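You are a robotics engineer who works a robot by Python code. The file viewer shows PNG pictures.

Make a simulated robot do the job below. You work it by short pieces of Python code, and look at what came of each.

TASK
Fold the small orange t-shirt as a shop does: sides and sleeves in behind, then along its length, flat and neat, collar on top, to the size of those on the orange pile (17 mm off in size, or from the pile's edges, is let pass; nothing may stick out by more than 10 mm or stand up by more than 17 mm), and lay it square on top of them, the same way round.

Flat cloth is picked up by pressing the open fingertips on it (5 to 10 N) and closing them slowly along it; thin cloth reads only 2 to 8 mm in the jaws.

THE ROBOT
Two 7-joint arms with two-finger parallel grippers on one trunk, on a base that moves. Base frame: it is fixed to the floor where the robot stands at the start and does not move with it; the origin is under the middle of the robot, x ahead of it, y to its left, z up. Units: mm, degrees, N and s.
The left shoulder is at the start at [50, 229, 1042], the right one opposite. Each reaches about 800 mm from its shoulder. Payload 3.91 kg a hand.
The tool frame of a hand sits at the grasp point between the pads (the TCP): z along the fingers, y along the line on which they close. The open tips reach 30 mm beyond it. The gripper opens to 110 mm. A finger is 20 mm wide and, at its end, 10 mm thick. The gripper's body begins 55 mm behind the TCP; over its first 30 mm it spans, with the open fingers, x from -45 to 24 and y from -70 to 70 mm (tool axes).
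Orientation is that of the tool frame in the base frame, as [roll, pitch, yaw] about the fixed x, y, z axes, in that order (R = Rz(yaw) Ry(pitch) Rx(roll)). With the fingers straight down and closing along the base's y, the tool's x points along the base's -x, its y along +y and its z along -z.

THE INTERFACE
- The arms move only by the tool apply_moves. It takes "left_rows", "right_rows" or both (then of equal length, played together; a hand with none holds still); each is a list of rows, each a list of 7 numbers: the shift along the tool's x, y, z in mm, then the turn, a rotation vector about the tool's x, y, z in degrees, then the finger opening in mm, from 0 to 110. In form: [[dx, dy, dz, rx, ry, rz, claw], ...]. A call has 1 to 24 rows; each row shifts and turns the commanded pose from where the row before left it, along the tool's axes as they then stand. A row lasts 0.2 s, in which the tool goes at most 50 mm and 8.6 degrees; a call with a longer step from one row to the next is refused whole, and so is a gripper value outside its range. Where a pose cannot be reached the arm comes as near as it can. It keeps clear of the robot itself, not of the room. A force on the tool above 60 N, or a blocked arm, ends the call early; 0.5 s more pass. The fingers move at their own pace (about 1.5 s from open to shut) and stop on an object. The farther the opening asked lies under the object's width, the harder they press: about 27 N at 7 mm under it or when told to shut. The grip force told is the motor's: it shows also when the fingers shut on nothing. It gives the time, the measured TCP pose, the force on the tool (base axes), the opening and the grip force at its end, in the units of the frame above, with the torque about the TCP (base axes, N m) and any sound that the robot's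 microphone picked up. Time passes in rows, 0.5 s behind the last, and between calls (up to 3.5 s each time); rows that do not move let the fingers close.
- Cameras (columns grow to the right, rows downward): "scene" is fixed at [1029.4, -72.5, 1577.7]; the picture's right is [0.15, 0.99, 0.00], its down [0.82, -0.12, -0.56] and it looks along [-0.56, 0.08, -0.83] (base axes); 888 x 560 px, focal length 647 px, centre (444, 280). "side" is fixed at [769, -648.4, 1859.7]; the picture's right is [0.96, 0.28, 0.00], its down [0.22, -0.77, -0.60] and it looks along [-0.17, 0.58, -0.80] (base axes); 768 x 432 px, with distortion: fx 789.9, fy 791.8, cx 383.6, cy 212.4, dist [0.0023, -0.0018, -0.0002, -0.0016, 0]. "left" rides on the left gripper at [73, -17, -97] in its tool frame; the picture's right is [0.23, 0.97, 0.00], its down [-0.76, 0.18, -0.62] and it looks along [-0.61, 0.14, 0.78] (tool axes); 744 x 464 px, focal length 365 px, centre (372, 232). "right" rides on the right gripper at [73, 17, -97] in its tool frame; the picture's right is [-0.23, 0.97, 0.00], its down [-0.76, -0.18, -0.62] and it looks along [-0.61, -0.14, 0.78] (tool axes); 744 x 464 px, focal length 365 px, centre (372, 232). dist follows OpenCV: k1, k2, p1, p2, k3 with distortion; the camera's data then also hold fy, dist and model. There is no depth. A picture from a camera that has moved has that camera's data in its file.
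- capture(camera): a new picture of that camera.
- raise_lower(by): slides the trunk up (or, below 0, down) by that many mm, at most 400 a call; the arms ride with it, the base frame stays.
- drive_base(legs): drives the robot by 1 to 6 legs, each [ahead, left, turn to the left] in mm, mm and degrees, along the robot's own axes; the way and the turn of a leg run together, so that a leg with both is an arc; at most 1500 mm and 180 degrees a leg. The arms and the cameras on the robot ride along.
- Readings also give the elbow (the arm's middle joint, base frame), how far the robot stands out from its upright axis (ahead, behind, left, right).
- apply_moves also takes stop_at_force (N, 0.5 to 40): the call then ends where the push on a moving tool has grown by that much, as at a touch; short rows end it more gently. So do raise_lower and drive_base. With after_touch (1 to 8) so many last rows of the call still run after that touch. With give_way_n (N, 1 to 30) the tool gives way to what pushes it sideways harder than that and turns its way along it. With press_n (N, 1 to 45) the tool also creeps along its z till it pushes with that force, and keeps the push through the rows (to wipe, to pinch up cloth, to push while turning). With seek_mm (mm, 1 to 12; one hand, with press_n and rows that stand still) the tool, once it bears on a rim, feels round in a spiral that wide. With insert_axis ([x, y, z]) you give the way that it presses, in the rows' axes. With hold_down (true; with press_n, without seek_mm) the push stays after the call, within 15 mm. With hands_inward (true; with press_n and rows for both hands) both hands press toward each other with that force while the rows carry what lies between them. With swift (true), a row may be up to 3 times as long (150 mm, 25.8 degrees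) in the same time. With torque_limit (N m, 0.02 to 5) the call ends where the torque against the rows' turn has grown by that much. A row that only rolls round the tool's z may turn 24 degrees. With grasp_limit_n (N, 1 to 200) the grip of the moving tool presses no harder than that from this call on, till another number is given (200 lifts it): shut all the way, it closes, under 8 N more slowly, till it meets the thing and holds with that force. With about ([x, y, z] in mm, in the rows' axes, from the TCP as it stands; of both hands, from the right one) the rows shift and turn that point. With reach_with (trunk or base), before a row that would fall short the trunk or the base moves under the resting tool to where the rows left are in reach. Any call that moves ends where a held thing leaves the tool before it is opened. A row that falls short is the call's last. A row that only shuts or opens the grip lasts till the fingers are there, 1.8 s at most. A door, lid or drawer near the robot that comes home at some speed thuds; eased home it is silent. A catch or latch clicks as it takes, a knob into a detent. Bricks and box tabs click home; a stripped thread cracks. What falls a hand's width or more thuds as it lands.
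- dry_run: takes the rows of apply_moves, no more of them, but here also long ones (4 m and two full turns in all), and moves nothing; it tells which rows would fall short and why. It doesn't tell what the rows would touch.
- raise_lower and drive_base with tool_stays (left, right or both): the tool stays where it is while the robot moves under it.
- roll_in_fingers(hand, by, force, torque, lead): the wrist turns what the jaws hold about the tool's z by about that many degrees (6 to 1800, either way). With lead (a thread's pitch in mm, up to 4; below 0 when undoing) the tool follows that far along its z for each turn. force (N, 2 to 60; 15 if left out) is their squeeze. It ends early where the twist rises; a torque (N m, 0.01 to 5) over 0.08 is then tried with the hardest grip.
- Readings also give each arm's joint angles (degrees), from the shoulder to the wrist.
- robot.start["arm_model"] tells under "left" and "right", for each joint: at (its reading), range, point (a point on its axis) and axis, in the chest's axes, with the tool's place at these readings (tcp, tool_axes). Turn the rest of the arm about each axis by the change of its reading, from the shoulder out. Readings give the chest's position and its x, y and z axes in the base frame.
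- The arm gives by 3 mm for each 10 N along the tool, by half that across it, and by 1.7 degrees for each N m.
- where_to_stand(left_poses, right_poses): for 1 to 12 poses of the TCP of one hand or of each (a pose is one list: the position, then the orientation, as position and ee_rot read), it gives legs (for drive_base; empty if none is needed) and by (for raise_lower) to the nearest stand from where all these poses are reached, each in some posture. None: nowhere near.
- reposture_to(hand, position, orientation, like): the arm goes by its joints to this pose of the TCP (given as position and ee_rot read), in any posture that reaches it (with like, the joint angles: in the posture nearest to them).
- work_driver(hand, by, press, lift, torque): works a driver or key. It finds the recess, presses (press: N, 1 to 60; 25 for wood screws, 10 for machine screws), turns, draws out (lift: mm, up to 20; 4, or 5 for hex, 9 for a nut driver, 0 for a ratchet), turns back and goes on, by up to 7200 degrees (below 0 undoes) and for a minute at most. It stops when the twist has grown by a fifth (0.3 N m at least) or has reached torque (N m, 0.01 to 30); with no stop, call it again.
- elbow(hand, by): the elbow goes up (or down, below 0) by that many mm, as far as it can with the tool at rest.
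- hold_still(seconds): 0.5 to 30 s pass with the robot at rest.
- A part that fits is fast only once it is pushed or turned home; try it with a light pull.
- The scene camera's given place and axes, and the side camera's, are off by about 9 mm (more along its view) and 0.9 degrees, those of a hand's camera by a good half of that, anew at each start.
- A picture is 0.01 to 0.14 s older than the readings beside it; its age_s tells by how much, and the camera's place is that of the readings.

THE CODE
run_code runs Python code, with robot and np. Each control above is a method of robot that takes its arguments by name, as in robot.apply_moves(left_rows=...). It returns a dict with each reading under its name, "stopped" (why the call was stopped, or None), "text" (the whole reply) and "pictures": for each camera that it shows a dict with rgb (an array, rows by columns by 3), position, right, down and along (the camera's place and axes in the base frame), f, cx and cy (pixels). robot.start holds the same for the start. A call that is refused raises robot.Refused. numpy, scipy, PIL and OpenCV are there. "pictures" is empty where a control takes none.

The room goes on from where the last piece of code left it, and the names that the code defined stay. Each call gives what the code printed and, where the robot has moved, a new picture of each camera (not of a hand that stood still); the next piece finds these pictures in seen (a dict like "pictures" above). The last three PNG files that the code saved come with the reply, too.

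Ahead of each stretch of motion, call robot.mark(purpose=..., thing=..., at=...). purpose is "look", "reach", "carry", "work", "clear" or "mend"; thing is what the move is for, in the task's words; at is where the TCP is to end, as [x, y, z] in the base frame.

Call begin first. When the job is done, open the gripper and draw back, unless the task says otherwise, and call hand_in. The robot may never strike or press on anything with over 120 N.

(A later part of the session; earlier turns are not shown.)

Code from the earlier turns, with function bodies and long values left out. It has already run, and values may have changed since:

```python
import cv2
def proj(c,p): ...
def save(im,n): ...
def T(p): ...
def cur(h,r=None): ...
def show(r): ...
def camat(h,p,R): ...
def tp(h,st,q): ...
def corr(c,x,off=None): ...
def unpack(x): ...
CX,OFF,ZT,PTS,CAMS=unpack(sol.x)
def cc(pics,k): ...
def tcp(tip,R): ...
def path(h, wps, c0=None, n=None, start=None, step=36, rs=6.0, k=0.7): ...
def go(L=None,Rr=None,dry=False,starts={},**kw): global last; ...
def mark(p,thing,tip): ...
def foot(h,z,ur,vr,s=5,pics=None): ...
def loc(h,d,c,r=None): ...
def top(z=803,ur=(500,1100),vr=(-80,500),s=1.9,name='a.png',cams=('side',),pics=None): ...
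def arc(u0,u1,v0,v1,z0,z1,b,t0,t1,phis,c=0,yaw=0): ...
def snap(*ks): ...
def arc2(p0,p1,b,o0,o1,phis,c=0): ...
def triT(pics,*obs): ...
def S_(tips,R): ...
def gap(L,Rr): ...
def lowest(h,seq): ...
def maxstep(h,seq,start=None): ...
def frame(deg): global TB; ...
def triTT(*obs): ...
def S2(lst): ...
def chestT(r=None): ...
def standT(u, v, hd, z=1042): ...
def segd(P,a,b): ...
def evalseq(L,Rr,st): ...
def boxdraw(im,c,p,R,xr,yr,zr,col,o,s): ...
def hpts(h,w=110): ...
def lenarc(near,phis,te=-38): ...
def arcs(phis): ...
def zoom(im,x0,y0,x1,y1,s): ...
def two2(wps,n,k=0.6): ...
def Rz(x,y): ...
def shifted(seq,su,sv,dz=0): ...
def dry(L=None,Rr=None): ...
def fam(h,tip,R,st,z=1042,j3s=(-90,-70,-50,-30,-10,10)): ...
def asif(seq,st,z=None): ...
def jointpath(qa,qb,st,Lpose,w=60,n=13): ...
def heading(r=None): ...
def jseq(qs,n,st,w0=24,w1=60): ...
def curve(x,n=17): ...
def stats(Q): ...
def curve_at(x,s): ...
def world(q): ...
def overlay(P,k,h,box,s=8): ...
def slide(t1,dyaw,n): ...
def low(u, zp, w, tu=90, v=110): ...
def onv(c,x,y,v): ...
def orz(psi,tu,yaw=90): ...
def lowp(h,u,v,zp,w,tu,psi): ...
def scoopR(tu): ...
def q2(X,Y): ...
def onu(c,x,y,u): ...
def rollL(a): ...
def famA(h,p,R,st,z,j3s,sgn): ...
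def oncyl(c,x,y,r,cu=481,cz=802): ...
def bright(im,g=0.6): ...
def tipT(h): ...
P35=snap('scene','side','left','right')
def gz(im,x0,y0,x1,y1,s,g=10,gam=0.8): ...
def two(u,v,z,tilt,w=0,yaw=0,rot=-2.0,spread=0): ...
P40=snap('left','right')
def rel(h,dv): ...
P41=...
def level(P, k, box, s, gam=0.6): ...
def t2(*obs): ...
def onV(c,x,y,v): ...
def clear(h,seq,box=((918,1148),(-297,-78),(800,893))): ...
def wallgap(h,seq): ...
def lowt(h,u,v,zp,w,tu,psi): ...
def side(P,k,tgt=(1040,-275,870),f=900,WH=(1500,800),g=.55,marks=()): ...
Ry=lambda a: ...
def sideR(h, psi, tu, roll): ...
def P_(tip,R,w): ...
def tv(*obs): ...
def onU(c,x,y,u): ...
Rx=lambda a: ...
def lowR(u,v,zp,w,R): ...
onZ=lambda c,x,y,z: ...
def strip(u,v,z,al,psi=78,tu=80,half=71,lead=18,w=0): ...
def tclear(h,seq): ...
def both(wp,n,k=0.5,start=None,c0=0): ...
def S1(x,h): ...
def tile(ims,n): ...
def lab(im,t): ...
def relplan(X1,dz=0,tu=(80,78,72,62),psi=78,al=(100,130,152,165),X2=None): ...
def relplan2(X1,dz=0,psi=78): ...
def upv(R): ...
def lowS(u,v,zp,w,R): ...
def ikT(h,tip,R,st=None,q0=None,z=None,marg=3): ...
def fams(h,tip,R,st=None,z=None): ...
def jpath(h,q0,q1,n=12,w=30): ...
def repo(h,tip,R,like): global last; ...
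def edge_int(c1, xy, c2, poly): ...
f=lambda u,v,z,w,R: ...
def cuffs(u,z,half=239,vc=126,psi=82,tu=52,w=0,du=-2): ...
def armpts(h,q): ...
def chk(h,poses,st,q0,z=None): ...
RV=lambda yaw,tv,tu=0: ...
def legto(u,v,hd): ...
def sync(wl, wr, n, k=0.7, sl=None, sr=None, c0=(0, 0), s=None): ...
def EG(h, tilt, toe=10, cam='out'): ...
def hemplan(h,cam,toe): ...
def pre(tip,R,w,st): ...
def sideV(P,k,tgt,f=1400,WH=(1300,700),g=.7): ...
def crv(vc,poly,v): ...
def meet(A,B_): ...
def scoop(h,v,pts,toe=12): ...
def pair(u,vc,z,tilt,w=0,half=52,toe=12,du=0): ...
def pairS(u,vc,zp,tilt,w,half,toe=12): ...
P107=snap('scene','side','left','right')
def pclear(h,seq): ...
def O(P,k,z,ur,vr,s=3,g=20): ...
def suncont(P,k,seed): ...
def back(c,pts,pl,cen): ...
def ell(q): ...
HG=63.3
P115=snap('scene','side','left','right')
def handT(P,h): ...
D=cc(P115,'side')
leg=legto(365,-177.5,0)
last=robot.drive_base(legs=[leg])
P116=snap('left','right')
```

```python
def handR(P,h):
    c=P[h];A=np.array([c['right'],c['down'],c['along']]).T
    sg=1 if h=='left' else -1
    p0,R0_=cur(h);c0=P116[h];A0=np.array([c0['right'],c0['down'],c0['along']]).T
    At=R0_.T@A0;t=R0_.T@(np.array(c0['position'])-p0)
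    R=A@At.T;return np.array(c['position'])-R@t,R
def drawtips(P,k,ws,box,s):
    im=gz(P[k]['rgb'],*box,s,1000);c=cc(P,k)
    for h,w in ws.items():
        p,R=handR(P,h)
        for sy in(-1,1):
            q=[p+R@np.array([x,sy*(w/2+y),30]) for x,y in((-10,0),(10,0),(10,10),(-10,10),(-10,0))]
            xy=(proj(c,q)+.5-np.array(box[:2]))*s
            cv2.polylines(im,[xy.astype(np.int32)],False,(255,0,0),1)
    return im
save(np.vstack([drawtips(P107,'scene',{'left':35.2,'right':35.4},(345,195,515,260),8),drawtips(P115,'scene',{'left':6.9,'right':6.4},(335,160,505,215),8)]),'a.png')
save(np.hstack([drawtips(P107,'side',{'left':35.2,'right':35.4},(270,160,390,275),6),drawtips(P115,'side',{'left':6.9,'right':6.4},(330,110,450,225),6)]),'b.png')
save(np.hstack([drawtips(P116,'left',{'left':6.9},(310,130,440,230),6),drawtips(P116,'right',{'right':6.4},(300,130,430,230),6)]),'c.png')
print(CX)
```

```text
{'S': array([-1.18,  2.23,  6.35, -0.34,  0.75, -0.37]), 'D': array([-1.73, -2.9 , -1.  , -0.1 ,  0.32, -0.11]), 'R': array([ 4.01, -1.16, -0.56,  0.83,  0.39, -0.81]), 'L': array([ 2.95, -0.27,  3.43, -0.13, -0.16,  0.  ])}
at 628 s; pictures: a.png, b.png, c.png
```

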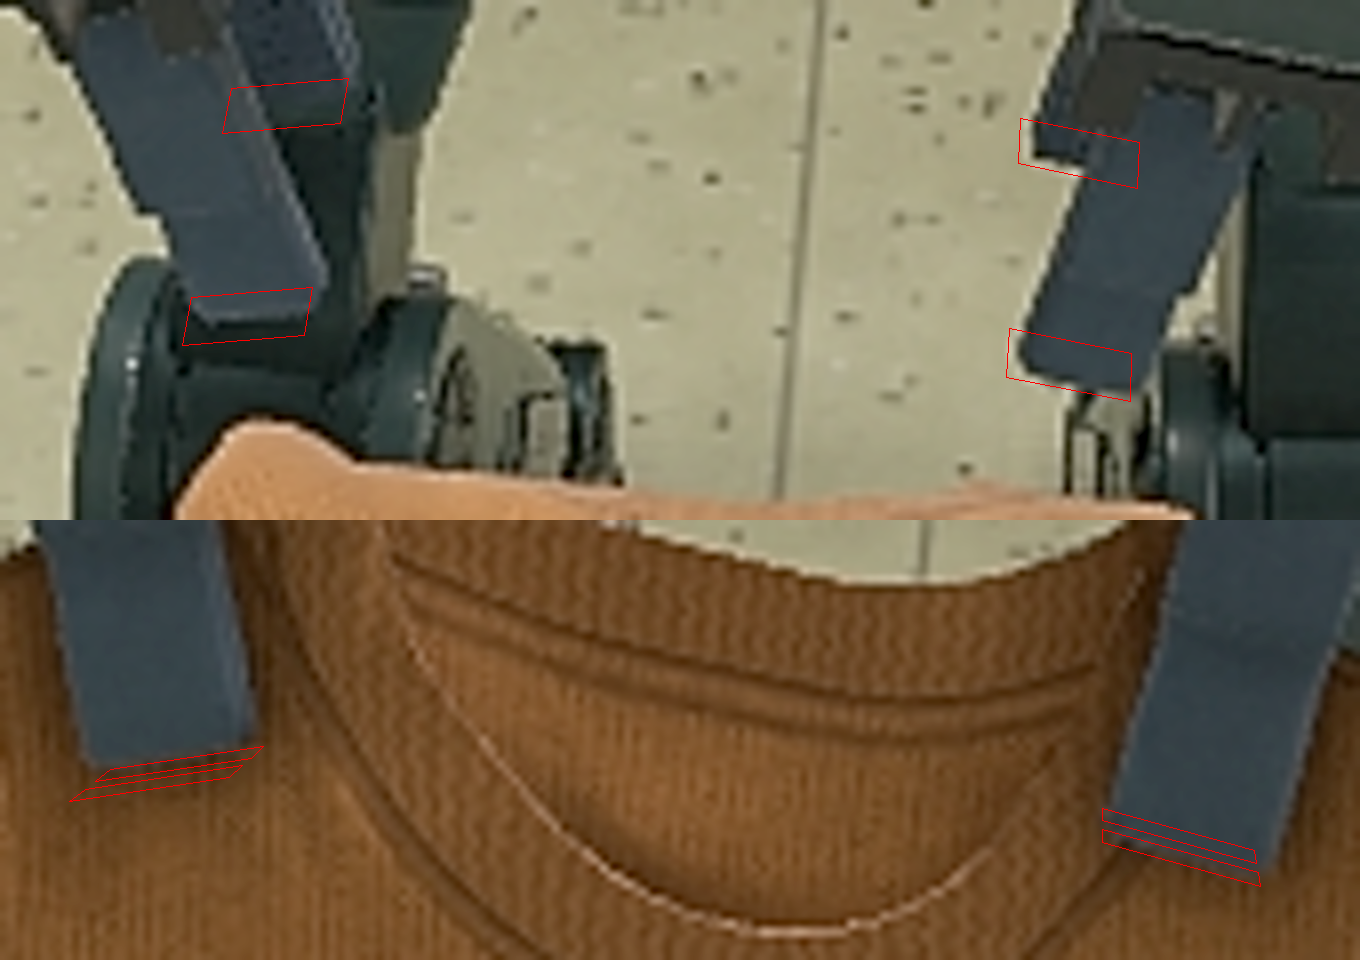

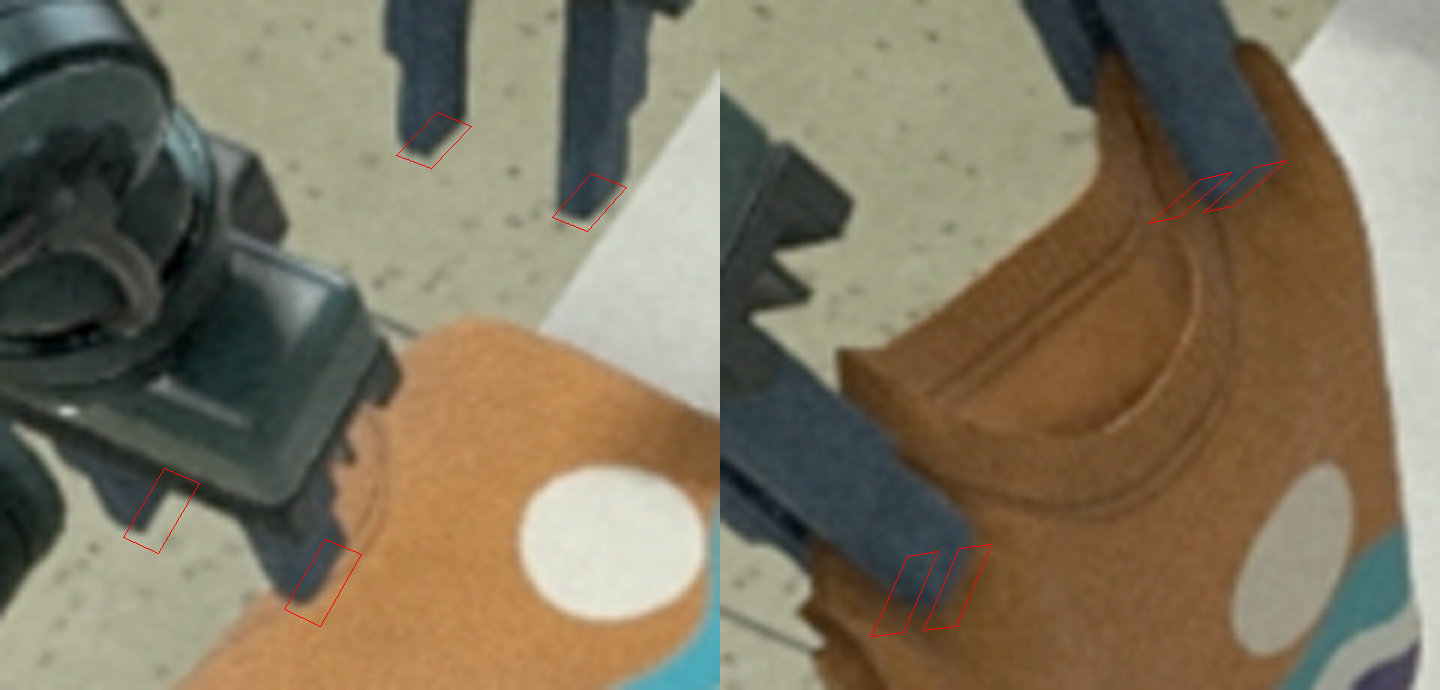

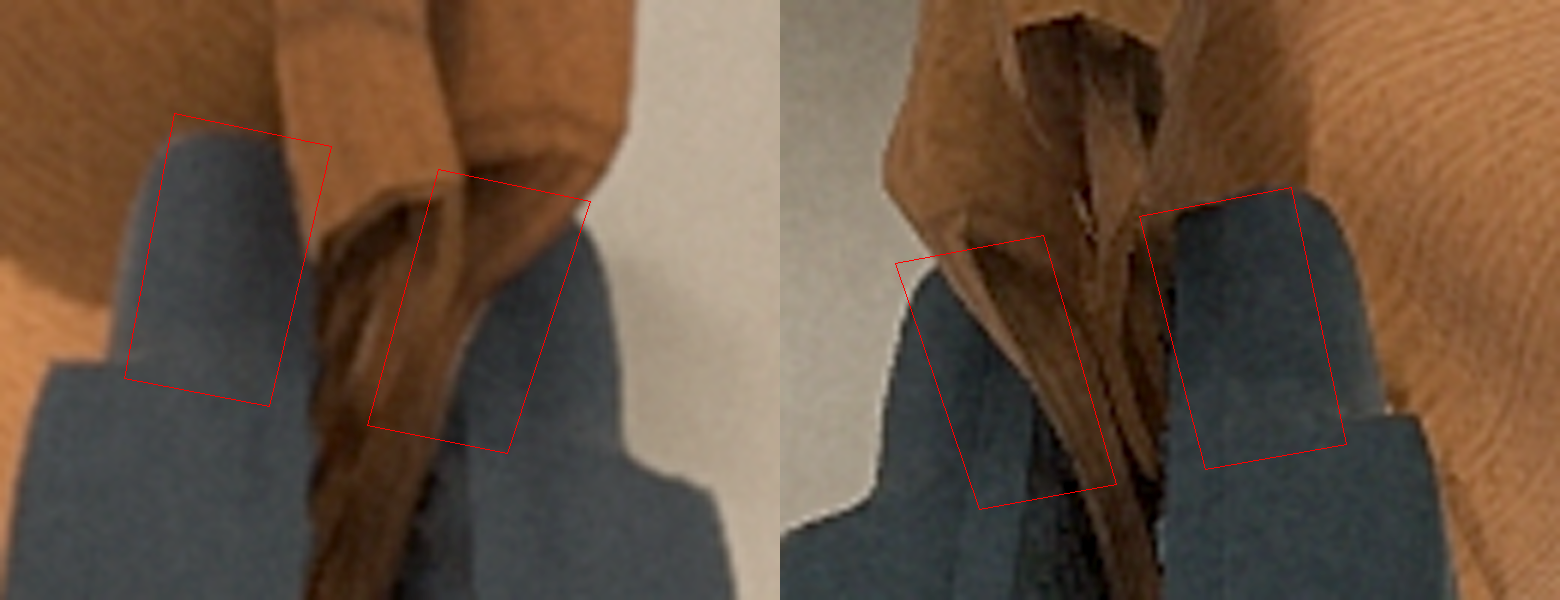

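```python
print('tipL',triT(P35,('scene',468.5,110.5),('side',329,114.5)))
print('fingR',triT(P35,('scene',360,161),('side',324,200)),'fingL',triT(P35,('scene',485,172),('side',377,135)))
S=cc(P35,'scene');print([ (onZ(S,380,111,z),onZ(S,468.5,110.5,z)) for z in(1100,1110)])
save(np.hstack([gz(P40['left']['rgb'],230,0,640,330,2,20,.6),gz(P40['right']['rgb'],220,0,630,330,2,20,.6)]),'a.png')
save(np.hstack([gz(P41['left']['rgb'],200,0,610,330,2,20,.6),gz(P41['right']['rgb'],220,0,630,330,2,20,.6)]),'b.png')
```

```text
tipL (array([ 476.2,  149.9, 1094.4]), [0.6, 0.6])
fingR (array([ 535.1,   38.8, 1069.3]), [0.6, 0.6]) fingL (array([ 537.1,  172. , 1065.5]), [0.5, 0.5])
[(array([ 490.9,   56.4, 1100. ]), array([ 481.8,  150.3, 1100. ])), (array([ 502.1,   58.6, 1110. ]), array([ 493.2,  150.4, 1110. ]))]
at 628 s; pictures: a.png, b.png
```

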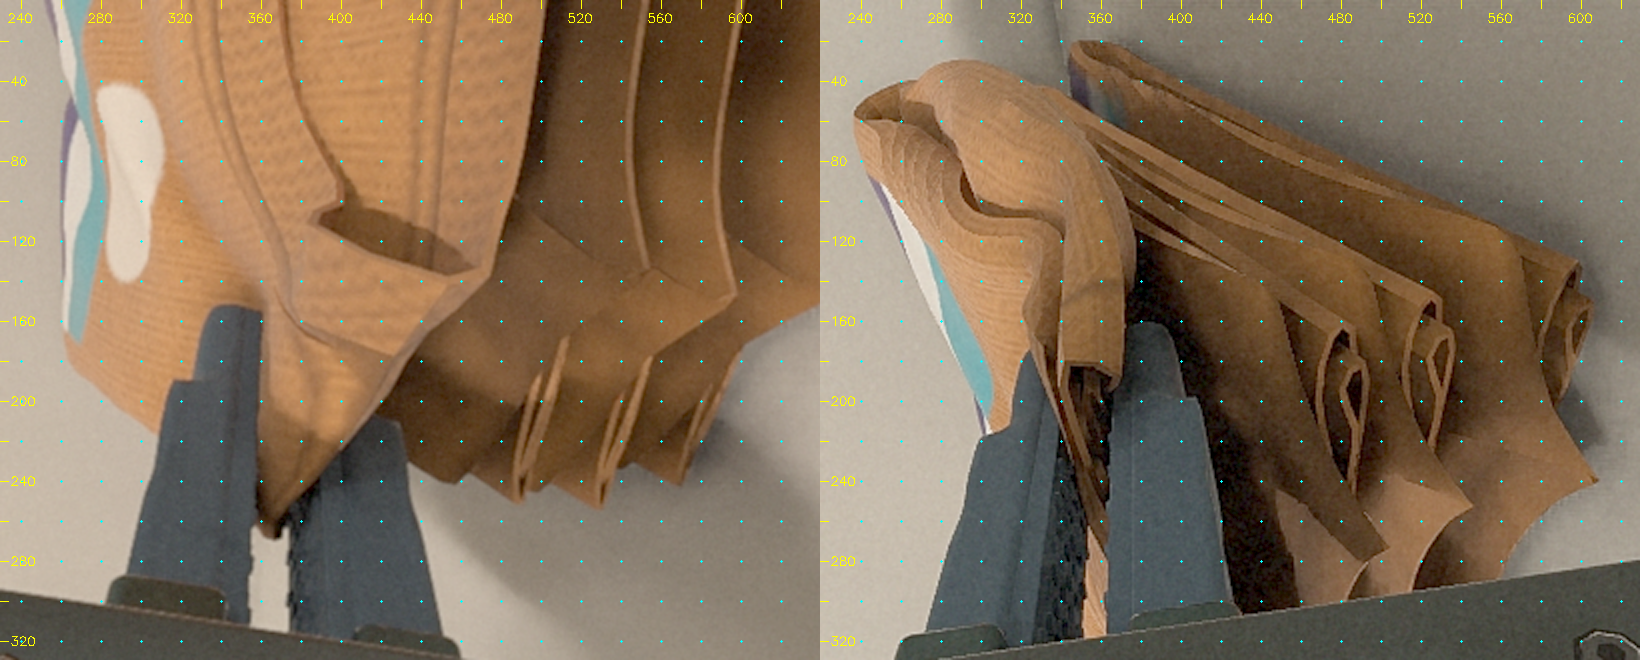

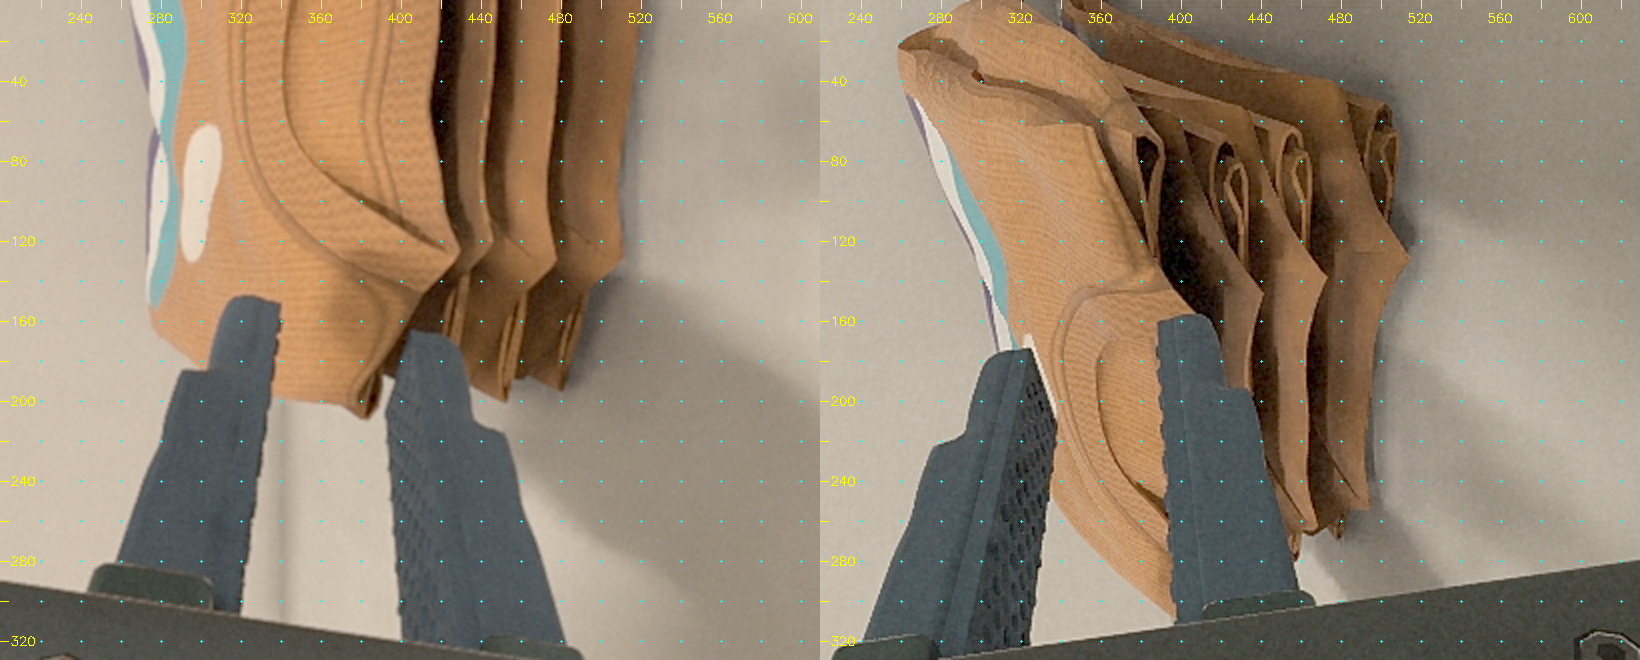

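```python
wp=[pair(1040,-179.6,1078,40,0,HG),pair(1098,-180.3,1056,40,0,HG)]
LA,RA=both(wp,14,0.9)
print(wallgap('left',LA).min())
go(LA,RA)
P117=snap('left','right')
save(np.hstack([bright(O(P117,'left',858,(900,1180),(-315,-55)),.7),bright(O(P117,'right',858,(900,1180),(-315,-55)),.7)]),'a.png')
```

```text
73.0
t 633.8 stopped None
left tip [1096.2 -116.1 1057.3] z [ 0.63 -0.2  -0.75] y [0.76 0.   0.65] F [-0.1 -0.  -0.1] w 6.9 g 15.7 q [102.4, 9.7, -74.3, 47.0, 72.8, -72.0, -56.3]
right tip [1096.7 -242.9 1056.7] z [ 0.63  0.21 -0.75] y [-0.76  0.   -0.65] F [-0.7  0.2  0.1] w 6.4 g 21.6 q [102.5, 11.2, -74.8, 48.1, 73.7, -71.8, -56.7]
chest [ 375.4 -176.  1041.3]
  > left joints allow a turn about the tool's z of: [110.0, -230.0]
  > right joints allow a turn about the tool's z of: [230.0, -110.0]
at 634 s; pictures: scene, right, left, side, a.png
```

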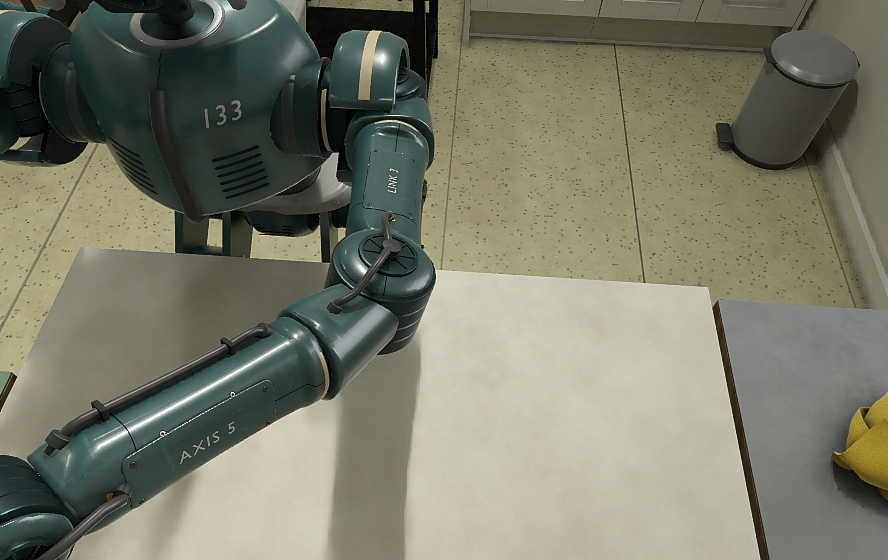

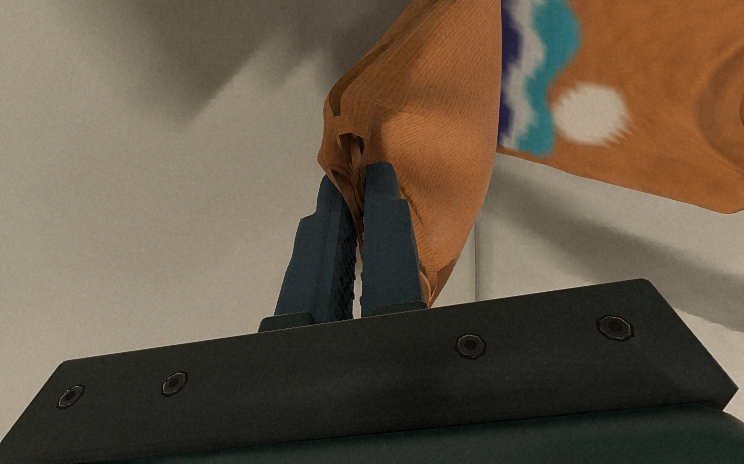

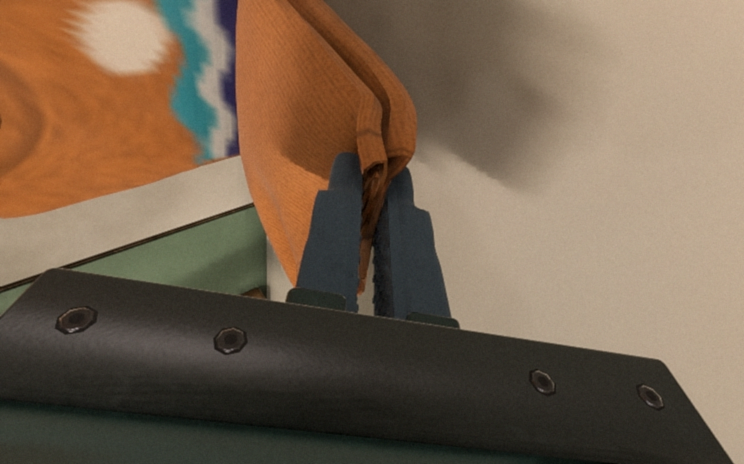

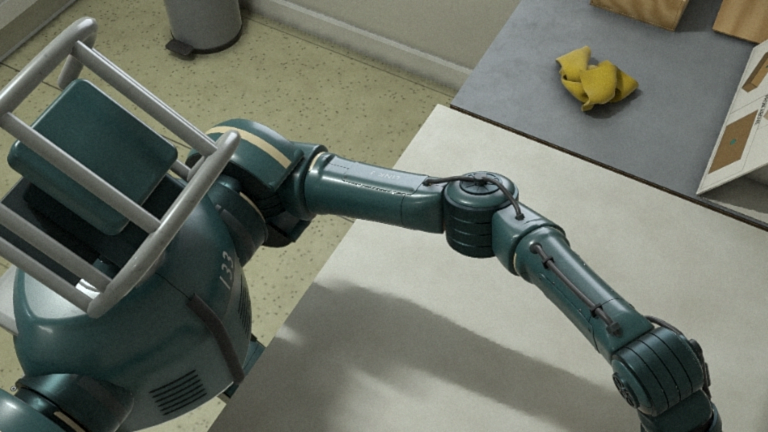

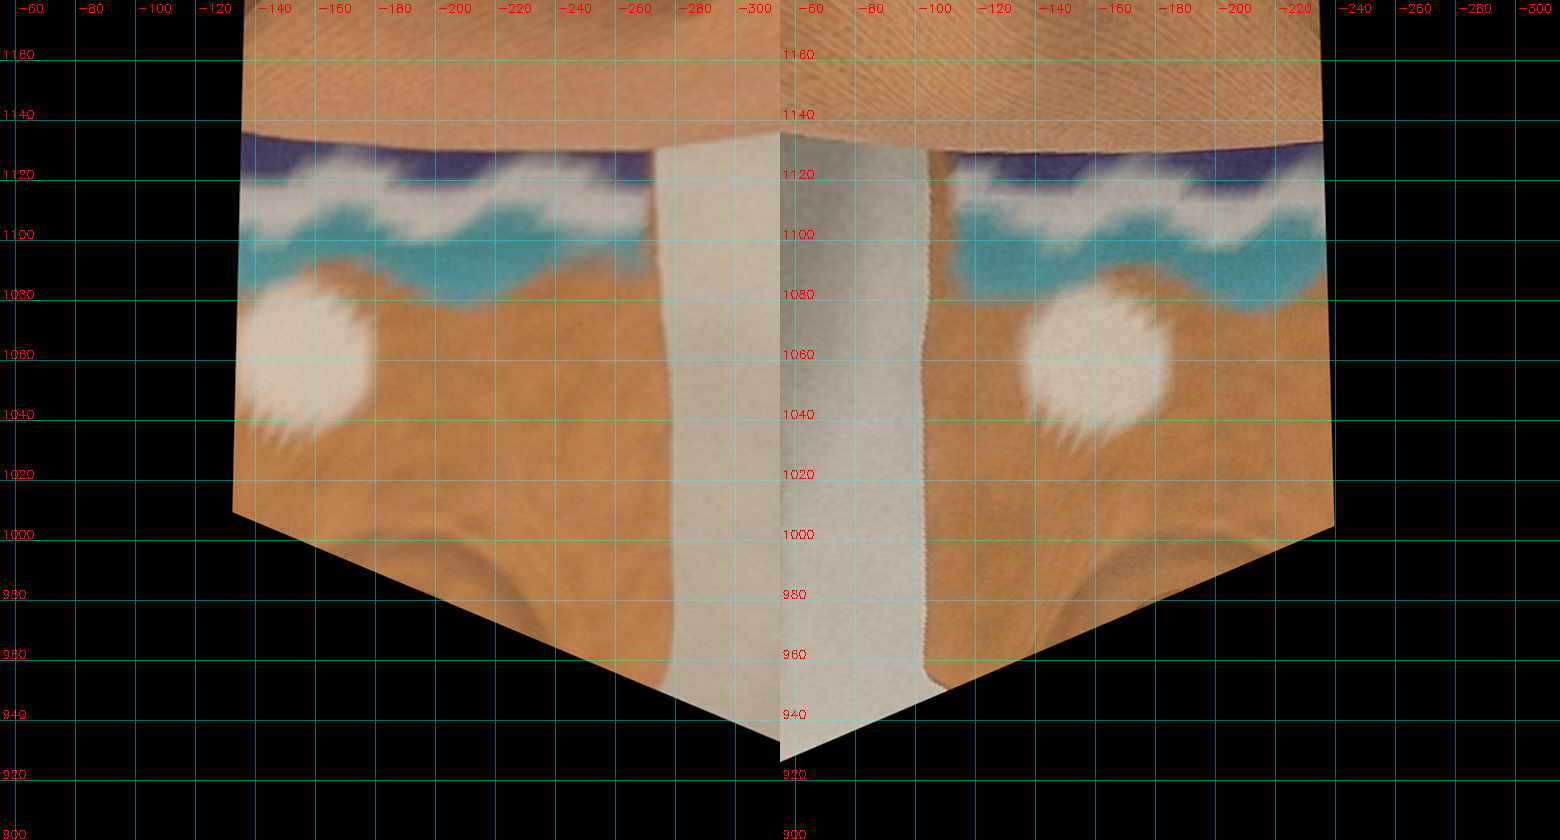

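```python
wp=[pair(1098,-182.3,1037,41,0,HG),pair(1061,-182.6,1007,45,0,HG),pair(1017,-183,968,52,0,HG)]
LA,RA=sync([x['left'] for x in wp],[x['right'] for x in wp],18,0.5,s=[0,0.9,1.9,3])
go(LA,RA)
P118=snap('left','right')
a,va=sideV(P118,'right',(1070,-265,900),650,(1000,800),0.55);b,vb=sideV(P118,'left',(1070,-105,900),650,(1000,800),0.55)
save(np.hstack([b,a]),'a.png')
```

```text
t 638.6 stopped None
left tip [1016.7 -119.6  967.8] z [ 0.77 -0.21 -0.61] y [ 0.62 -0.    0.78] F [-0.1  0.2  0.2] w 6.9 g 15.8 q [92.1, 29.3, -82.6, 93.9, 50.7, -64.9, -24.6]
right tip [1016.6 -246.3  967.9] z [ 0.77  0.21 -0.61] y [-0.62 -0.   -0.79] F [-0.7  0.3 -0.4] w 6.4 g 21.3 q [93.1, 31.7, -84.0, 95.3, 51.5, -63.9, -24.5]
chest [ 375.3 -175.8 1044.3]
  > left joints allow a turn about the tool's z of: [180.0, -250.0]
  > right joints allow a turn about the tool's z of: [260.0, -180.0]
at 639 s; pictures: scene, right, left, side, a.png
```

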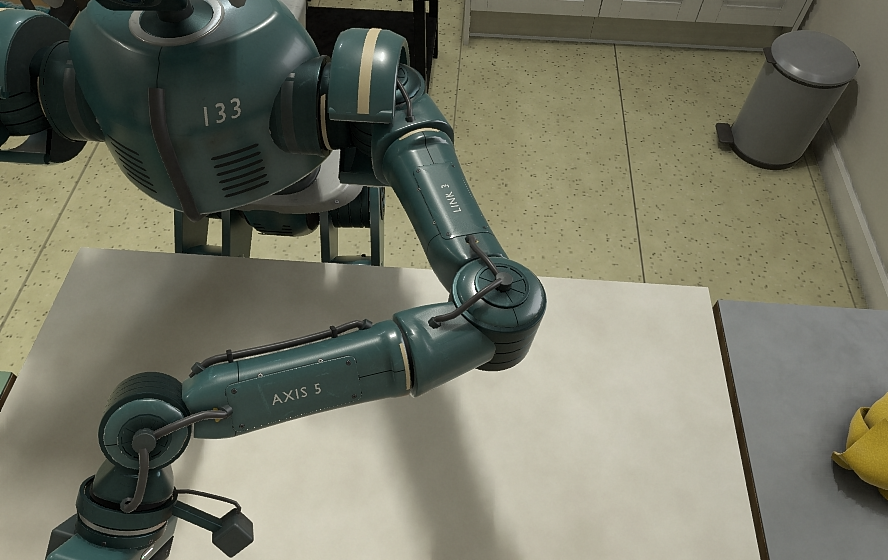

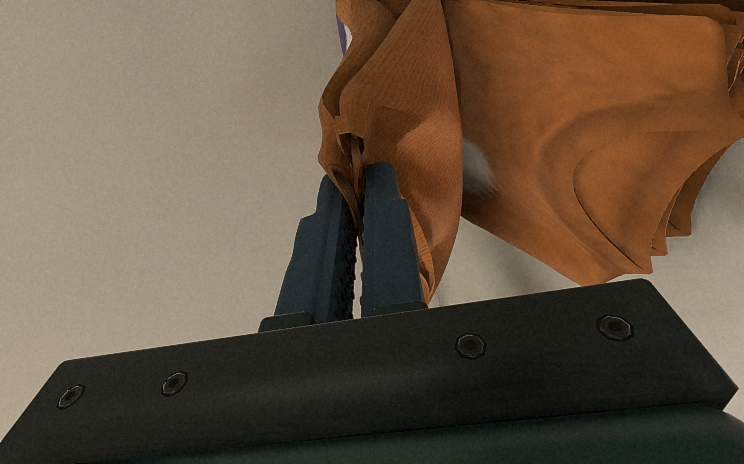

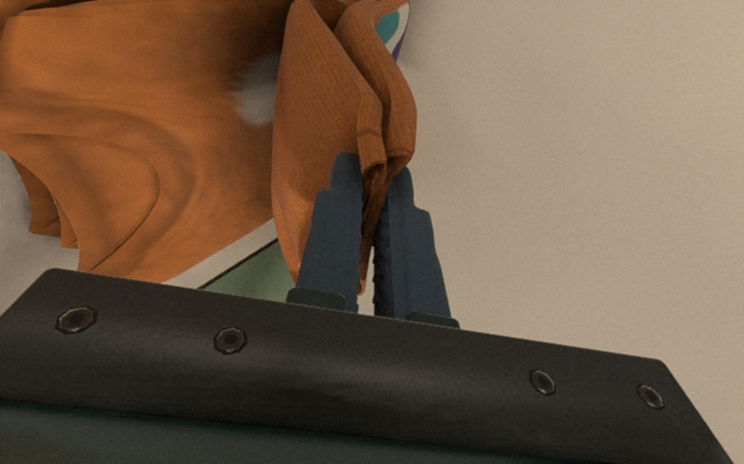

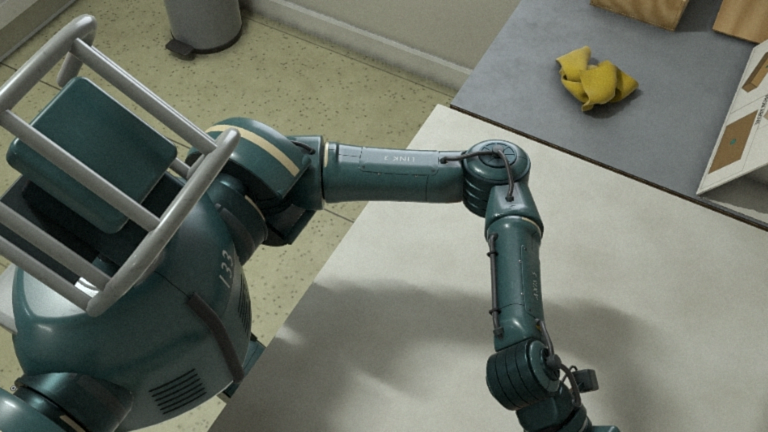

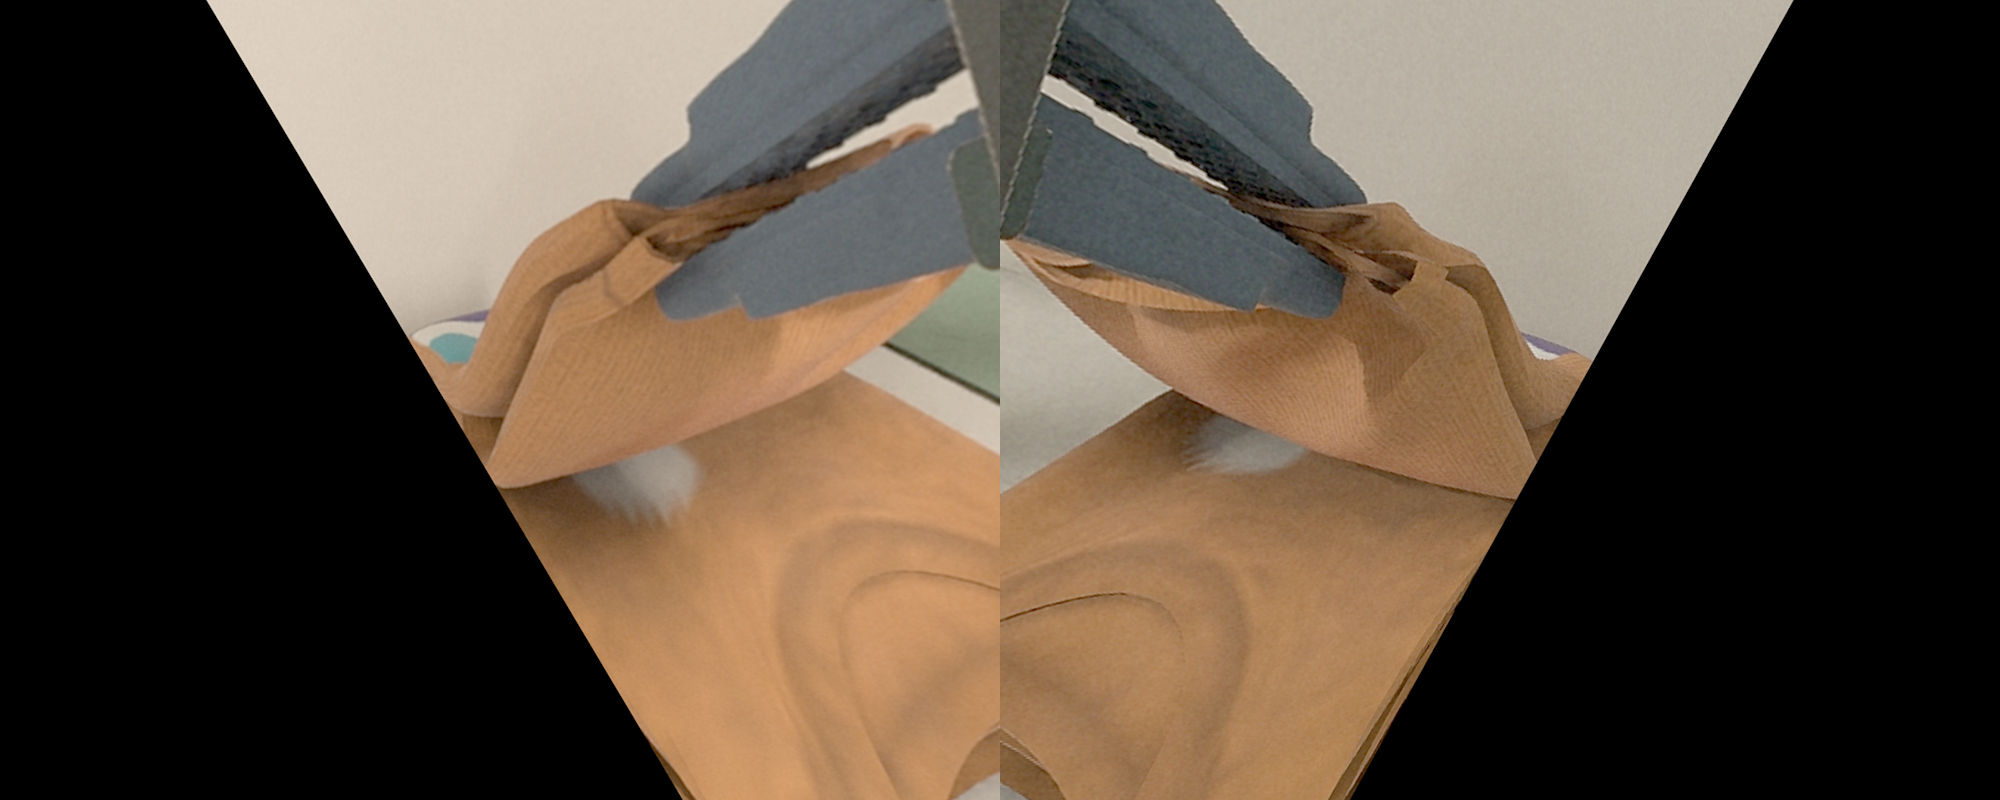

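```python
wp=[pair(986,-183.3,924,60,0,HG),pair(974,-183.5,898,64,0,HG)]
LA,RA=sync([x['left'] for x in wp],[x['right'] for x in wp],10,0.5,s=[0,1.6,2.6])
go(LA,RA)
P119=snap('left','right')
a,va=sideV(P119,'right',(1030,-270,865),800,(1000,800),0.55);b,vb=sideV(P119,'left',(1030,-105,865),800,(1000,800),0.55)
save(np.hstack([b,a]),'a.png')
save(np.hstack([bright(O(P119,'left',860,(900,1180),(-215,-35),4),.6),bright(O(P119,'right',860,(900,1180),(-340,-160),4),.6)]),'b.png')
```

```text
t 641.2 stopped None
left tip [ 974.2 -120.   898.2] z [ 0.88 -0.21 -0.43] y [ 0.43 -0.    0.9 ] F [-0.   0.1  0.4] w 6.9 g 15.6 q [81.5, 34.3, -89.4, 110.4, 19.2, -65.1, -5.2]
right tip [ 974.2 -246.9  898.3] z [ 0.88  0.21 -0.43] y [-0.44  0.   -0.9 ] F [-0.3  0.1 -0.1] w 6.4 g 21.5 q [80.8, 37.4, -88.4, 111.7, 19.9, -63.4, -6.5]
chest [ 375.5 -175.6 1041.6]
  > left joints allow a turn about the tool's z of: [220.0, -240.0]
  > right joints allow a turn about the tool's z of: [250.0, -220.0]
at 641 s; pictures: scene, right, left, side, a.png, b.png
```

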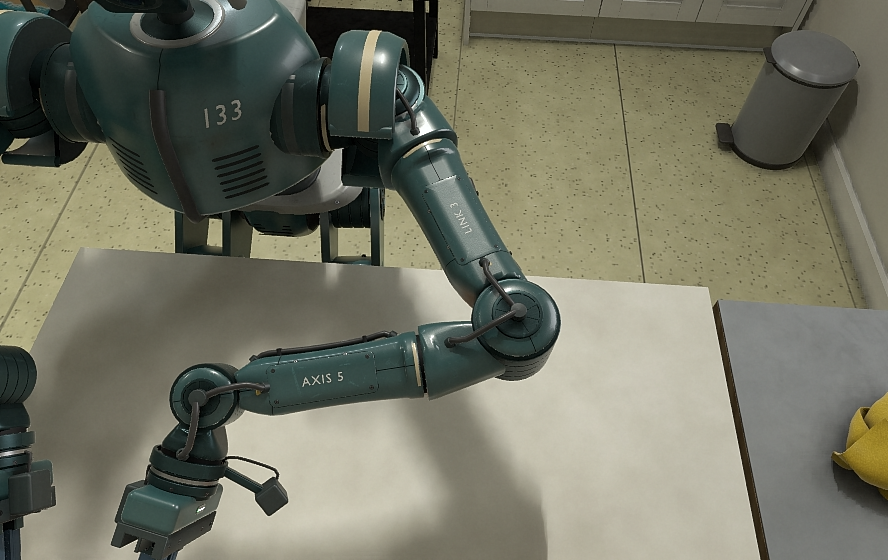

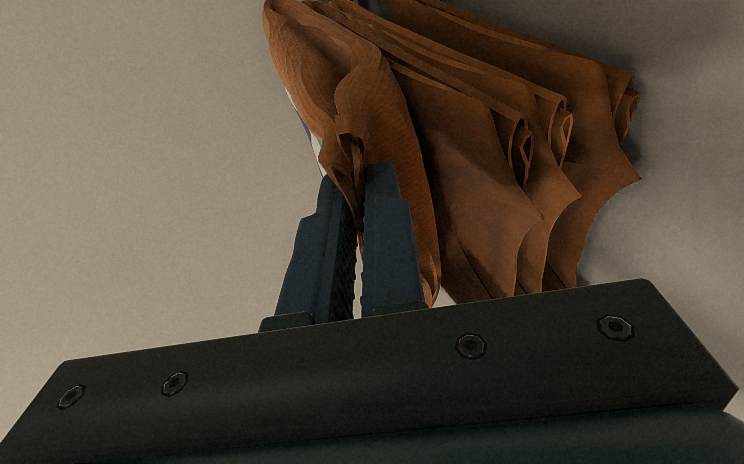

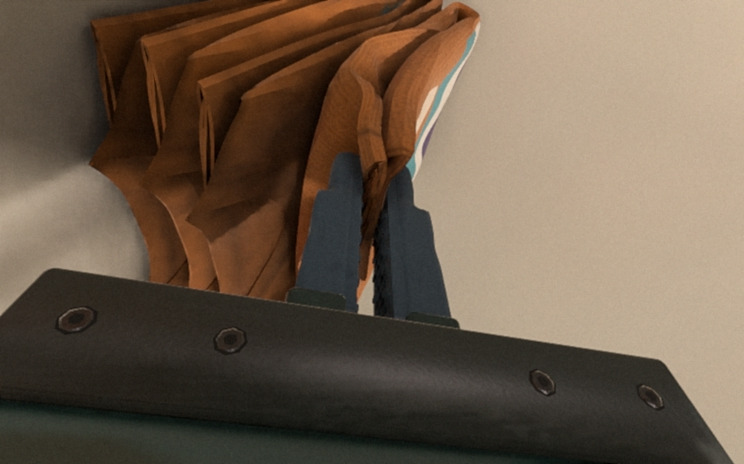

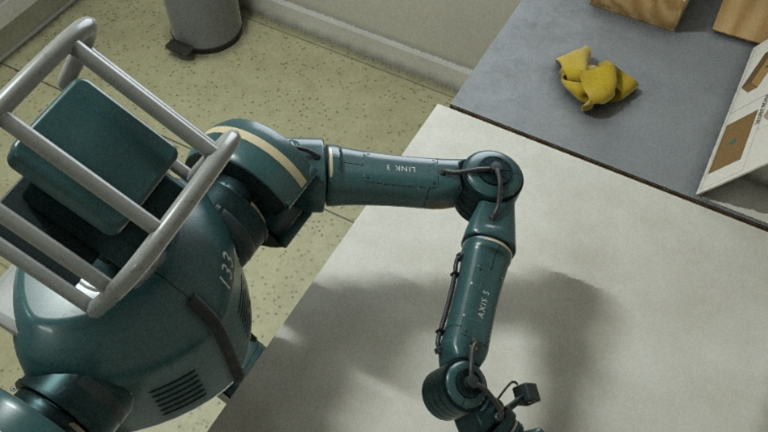

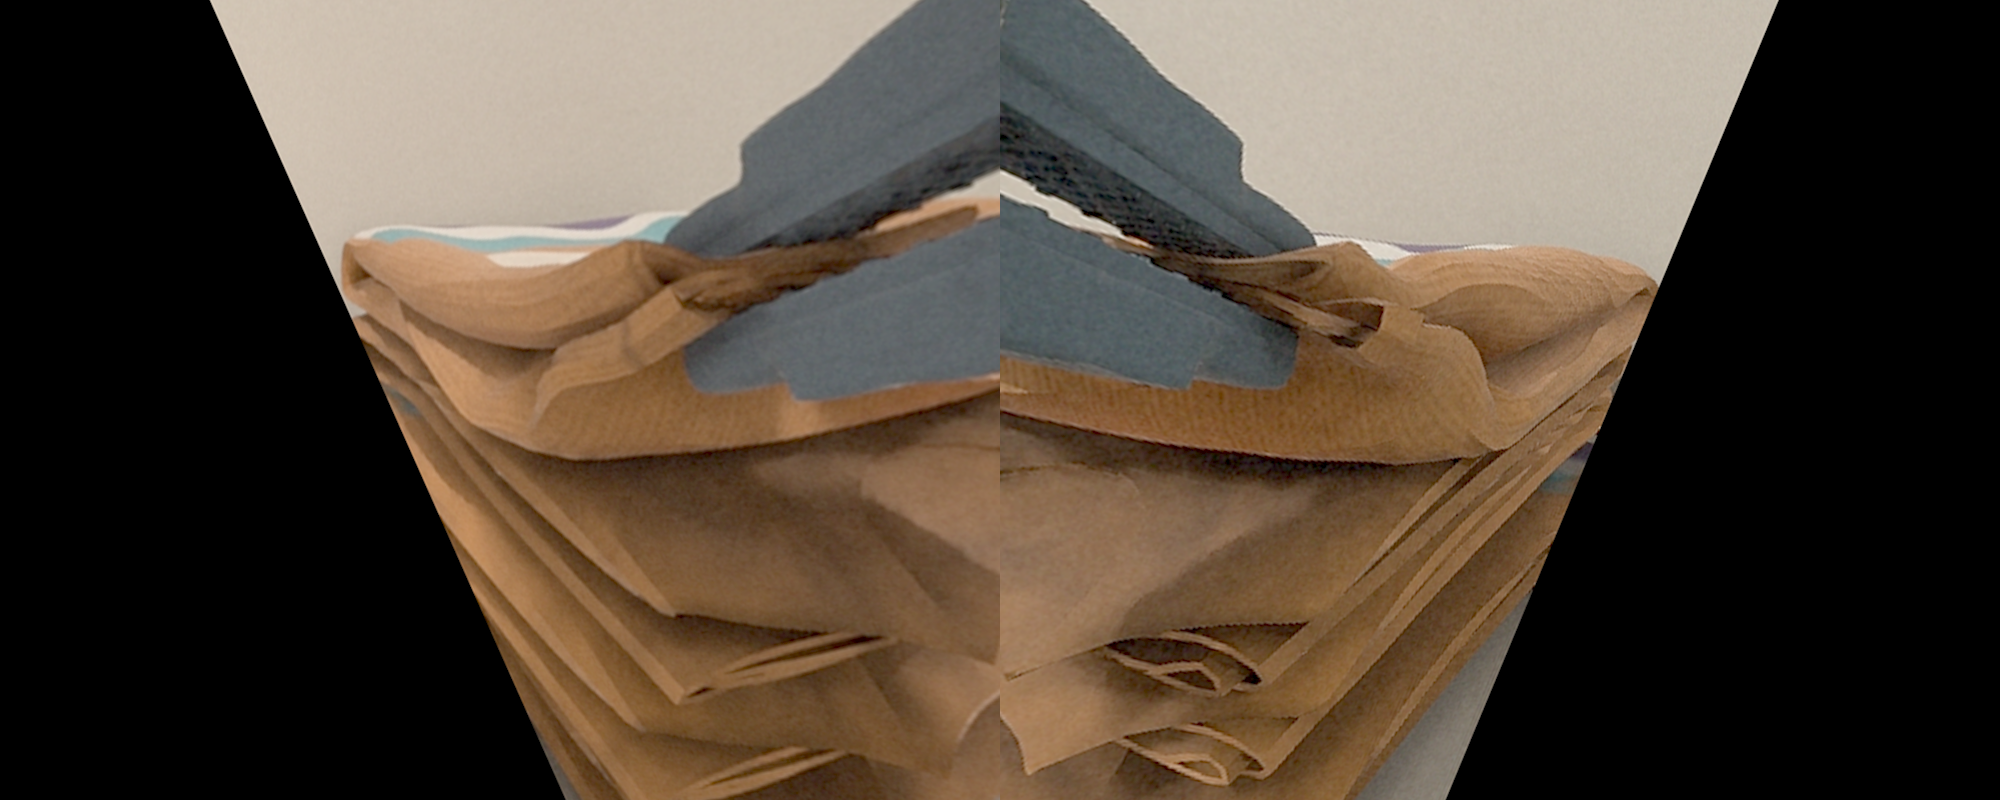

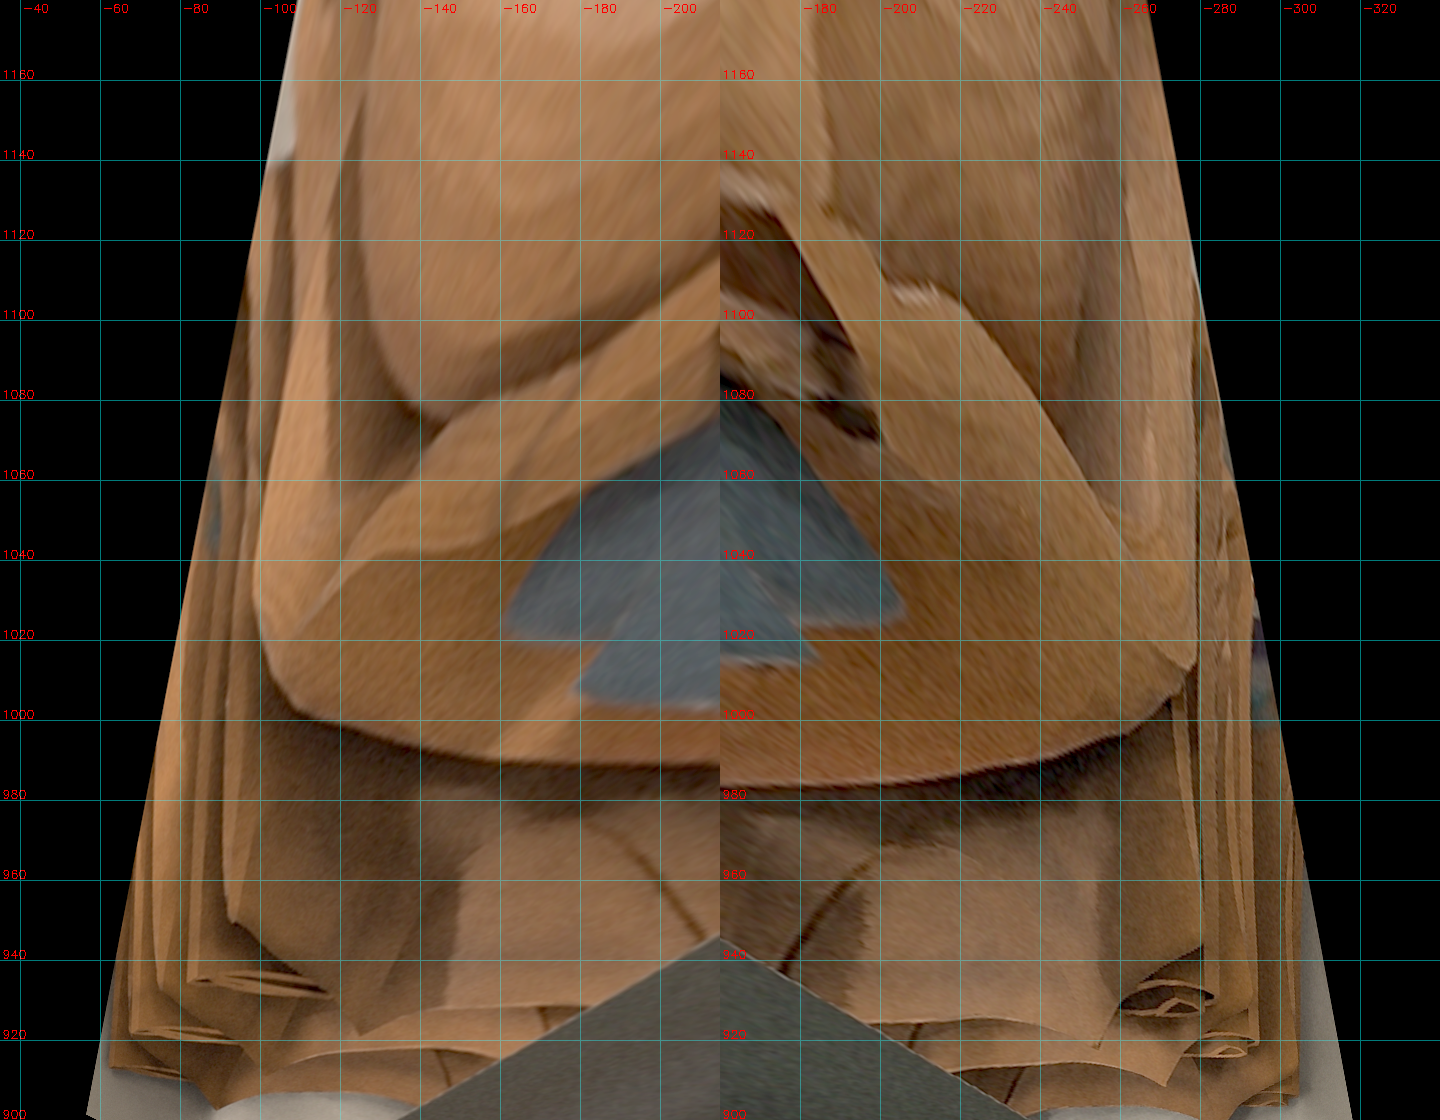

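```python
save(gz(P119['left']['rgb'],380,0,500,110,9,10,.55),'a.png');save(gz(P119['right']['rgb'],250,0,400,130,8,10,.55),'b.png')
print(T(vb['position']),T(va['position']))
for n,xy in dict(mine_mid=(342,275),mine_bot=(352,303),mine_top=(352,240),pile=(358,318)).items(): print('L',n,[onV(vb,*xy,v) for v in(-96,-100,-104)])
for n,xy in dict(mine_mid=(657,290),mine_top=(640,266),ridge=(550,249),pile=(636,350)).items(): print('R',n,[onV(va,*xy,v) for v in(-266,-270,-274)])
```

```text
[872.05 -24.97 932.07] [ 868.2  -346.56  925.98]
L mine_mid [array([1126.6,  -96. ,  877.6]), array([1140.9, -100. ,  874.6]), array([1155.2, -104. ,  871.5])]
L mine_bot [array([1117.2,  -96. ,  870.3]), array([1131. , -100. ,  866.8]), array([1144.8, -104. ,  863.4])]
L mine_top [array([1112.6,  -96. ,  891.1]), array([1126.2, -100. ,  888.8]), array([1139.7, -104. ,  886.5])]
L pile [array([1111.6,  -96. ,  866.7]), array([1125.1, -100. ,  863. ]), array([1138.6, -104. ,  859.3])]
R mine_mid [array([1188.4, -266. ,  863.1]), array([1172.5, -270. ,  866.2]), array([1156.6, -274. ,  869.4])]
R mine_top [array([1160.6, -266. ,  877. ]), array([1146.1, -270. ,  879.5]), array([1131.6, -274. ,  881.9])]
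R ridge [array([1069.9, -266. ,  895. ]), array([1059.9, -270. ,  896.6]), array([1049.9, -274. ,  898.1])]
R pile [array([1161.7, -266. ,  844.3]), array([1147.1, -270. ,  848.4]), array([1132.5, -274. ,  852.4])]
at 641 s; pictures: a.png, b.png
```

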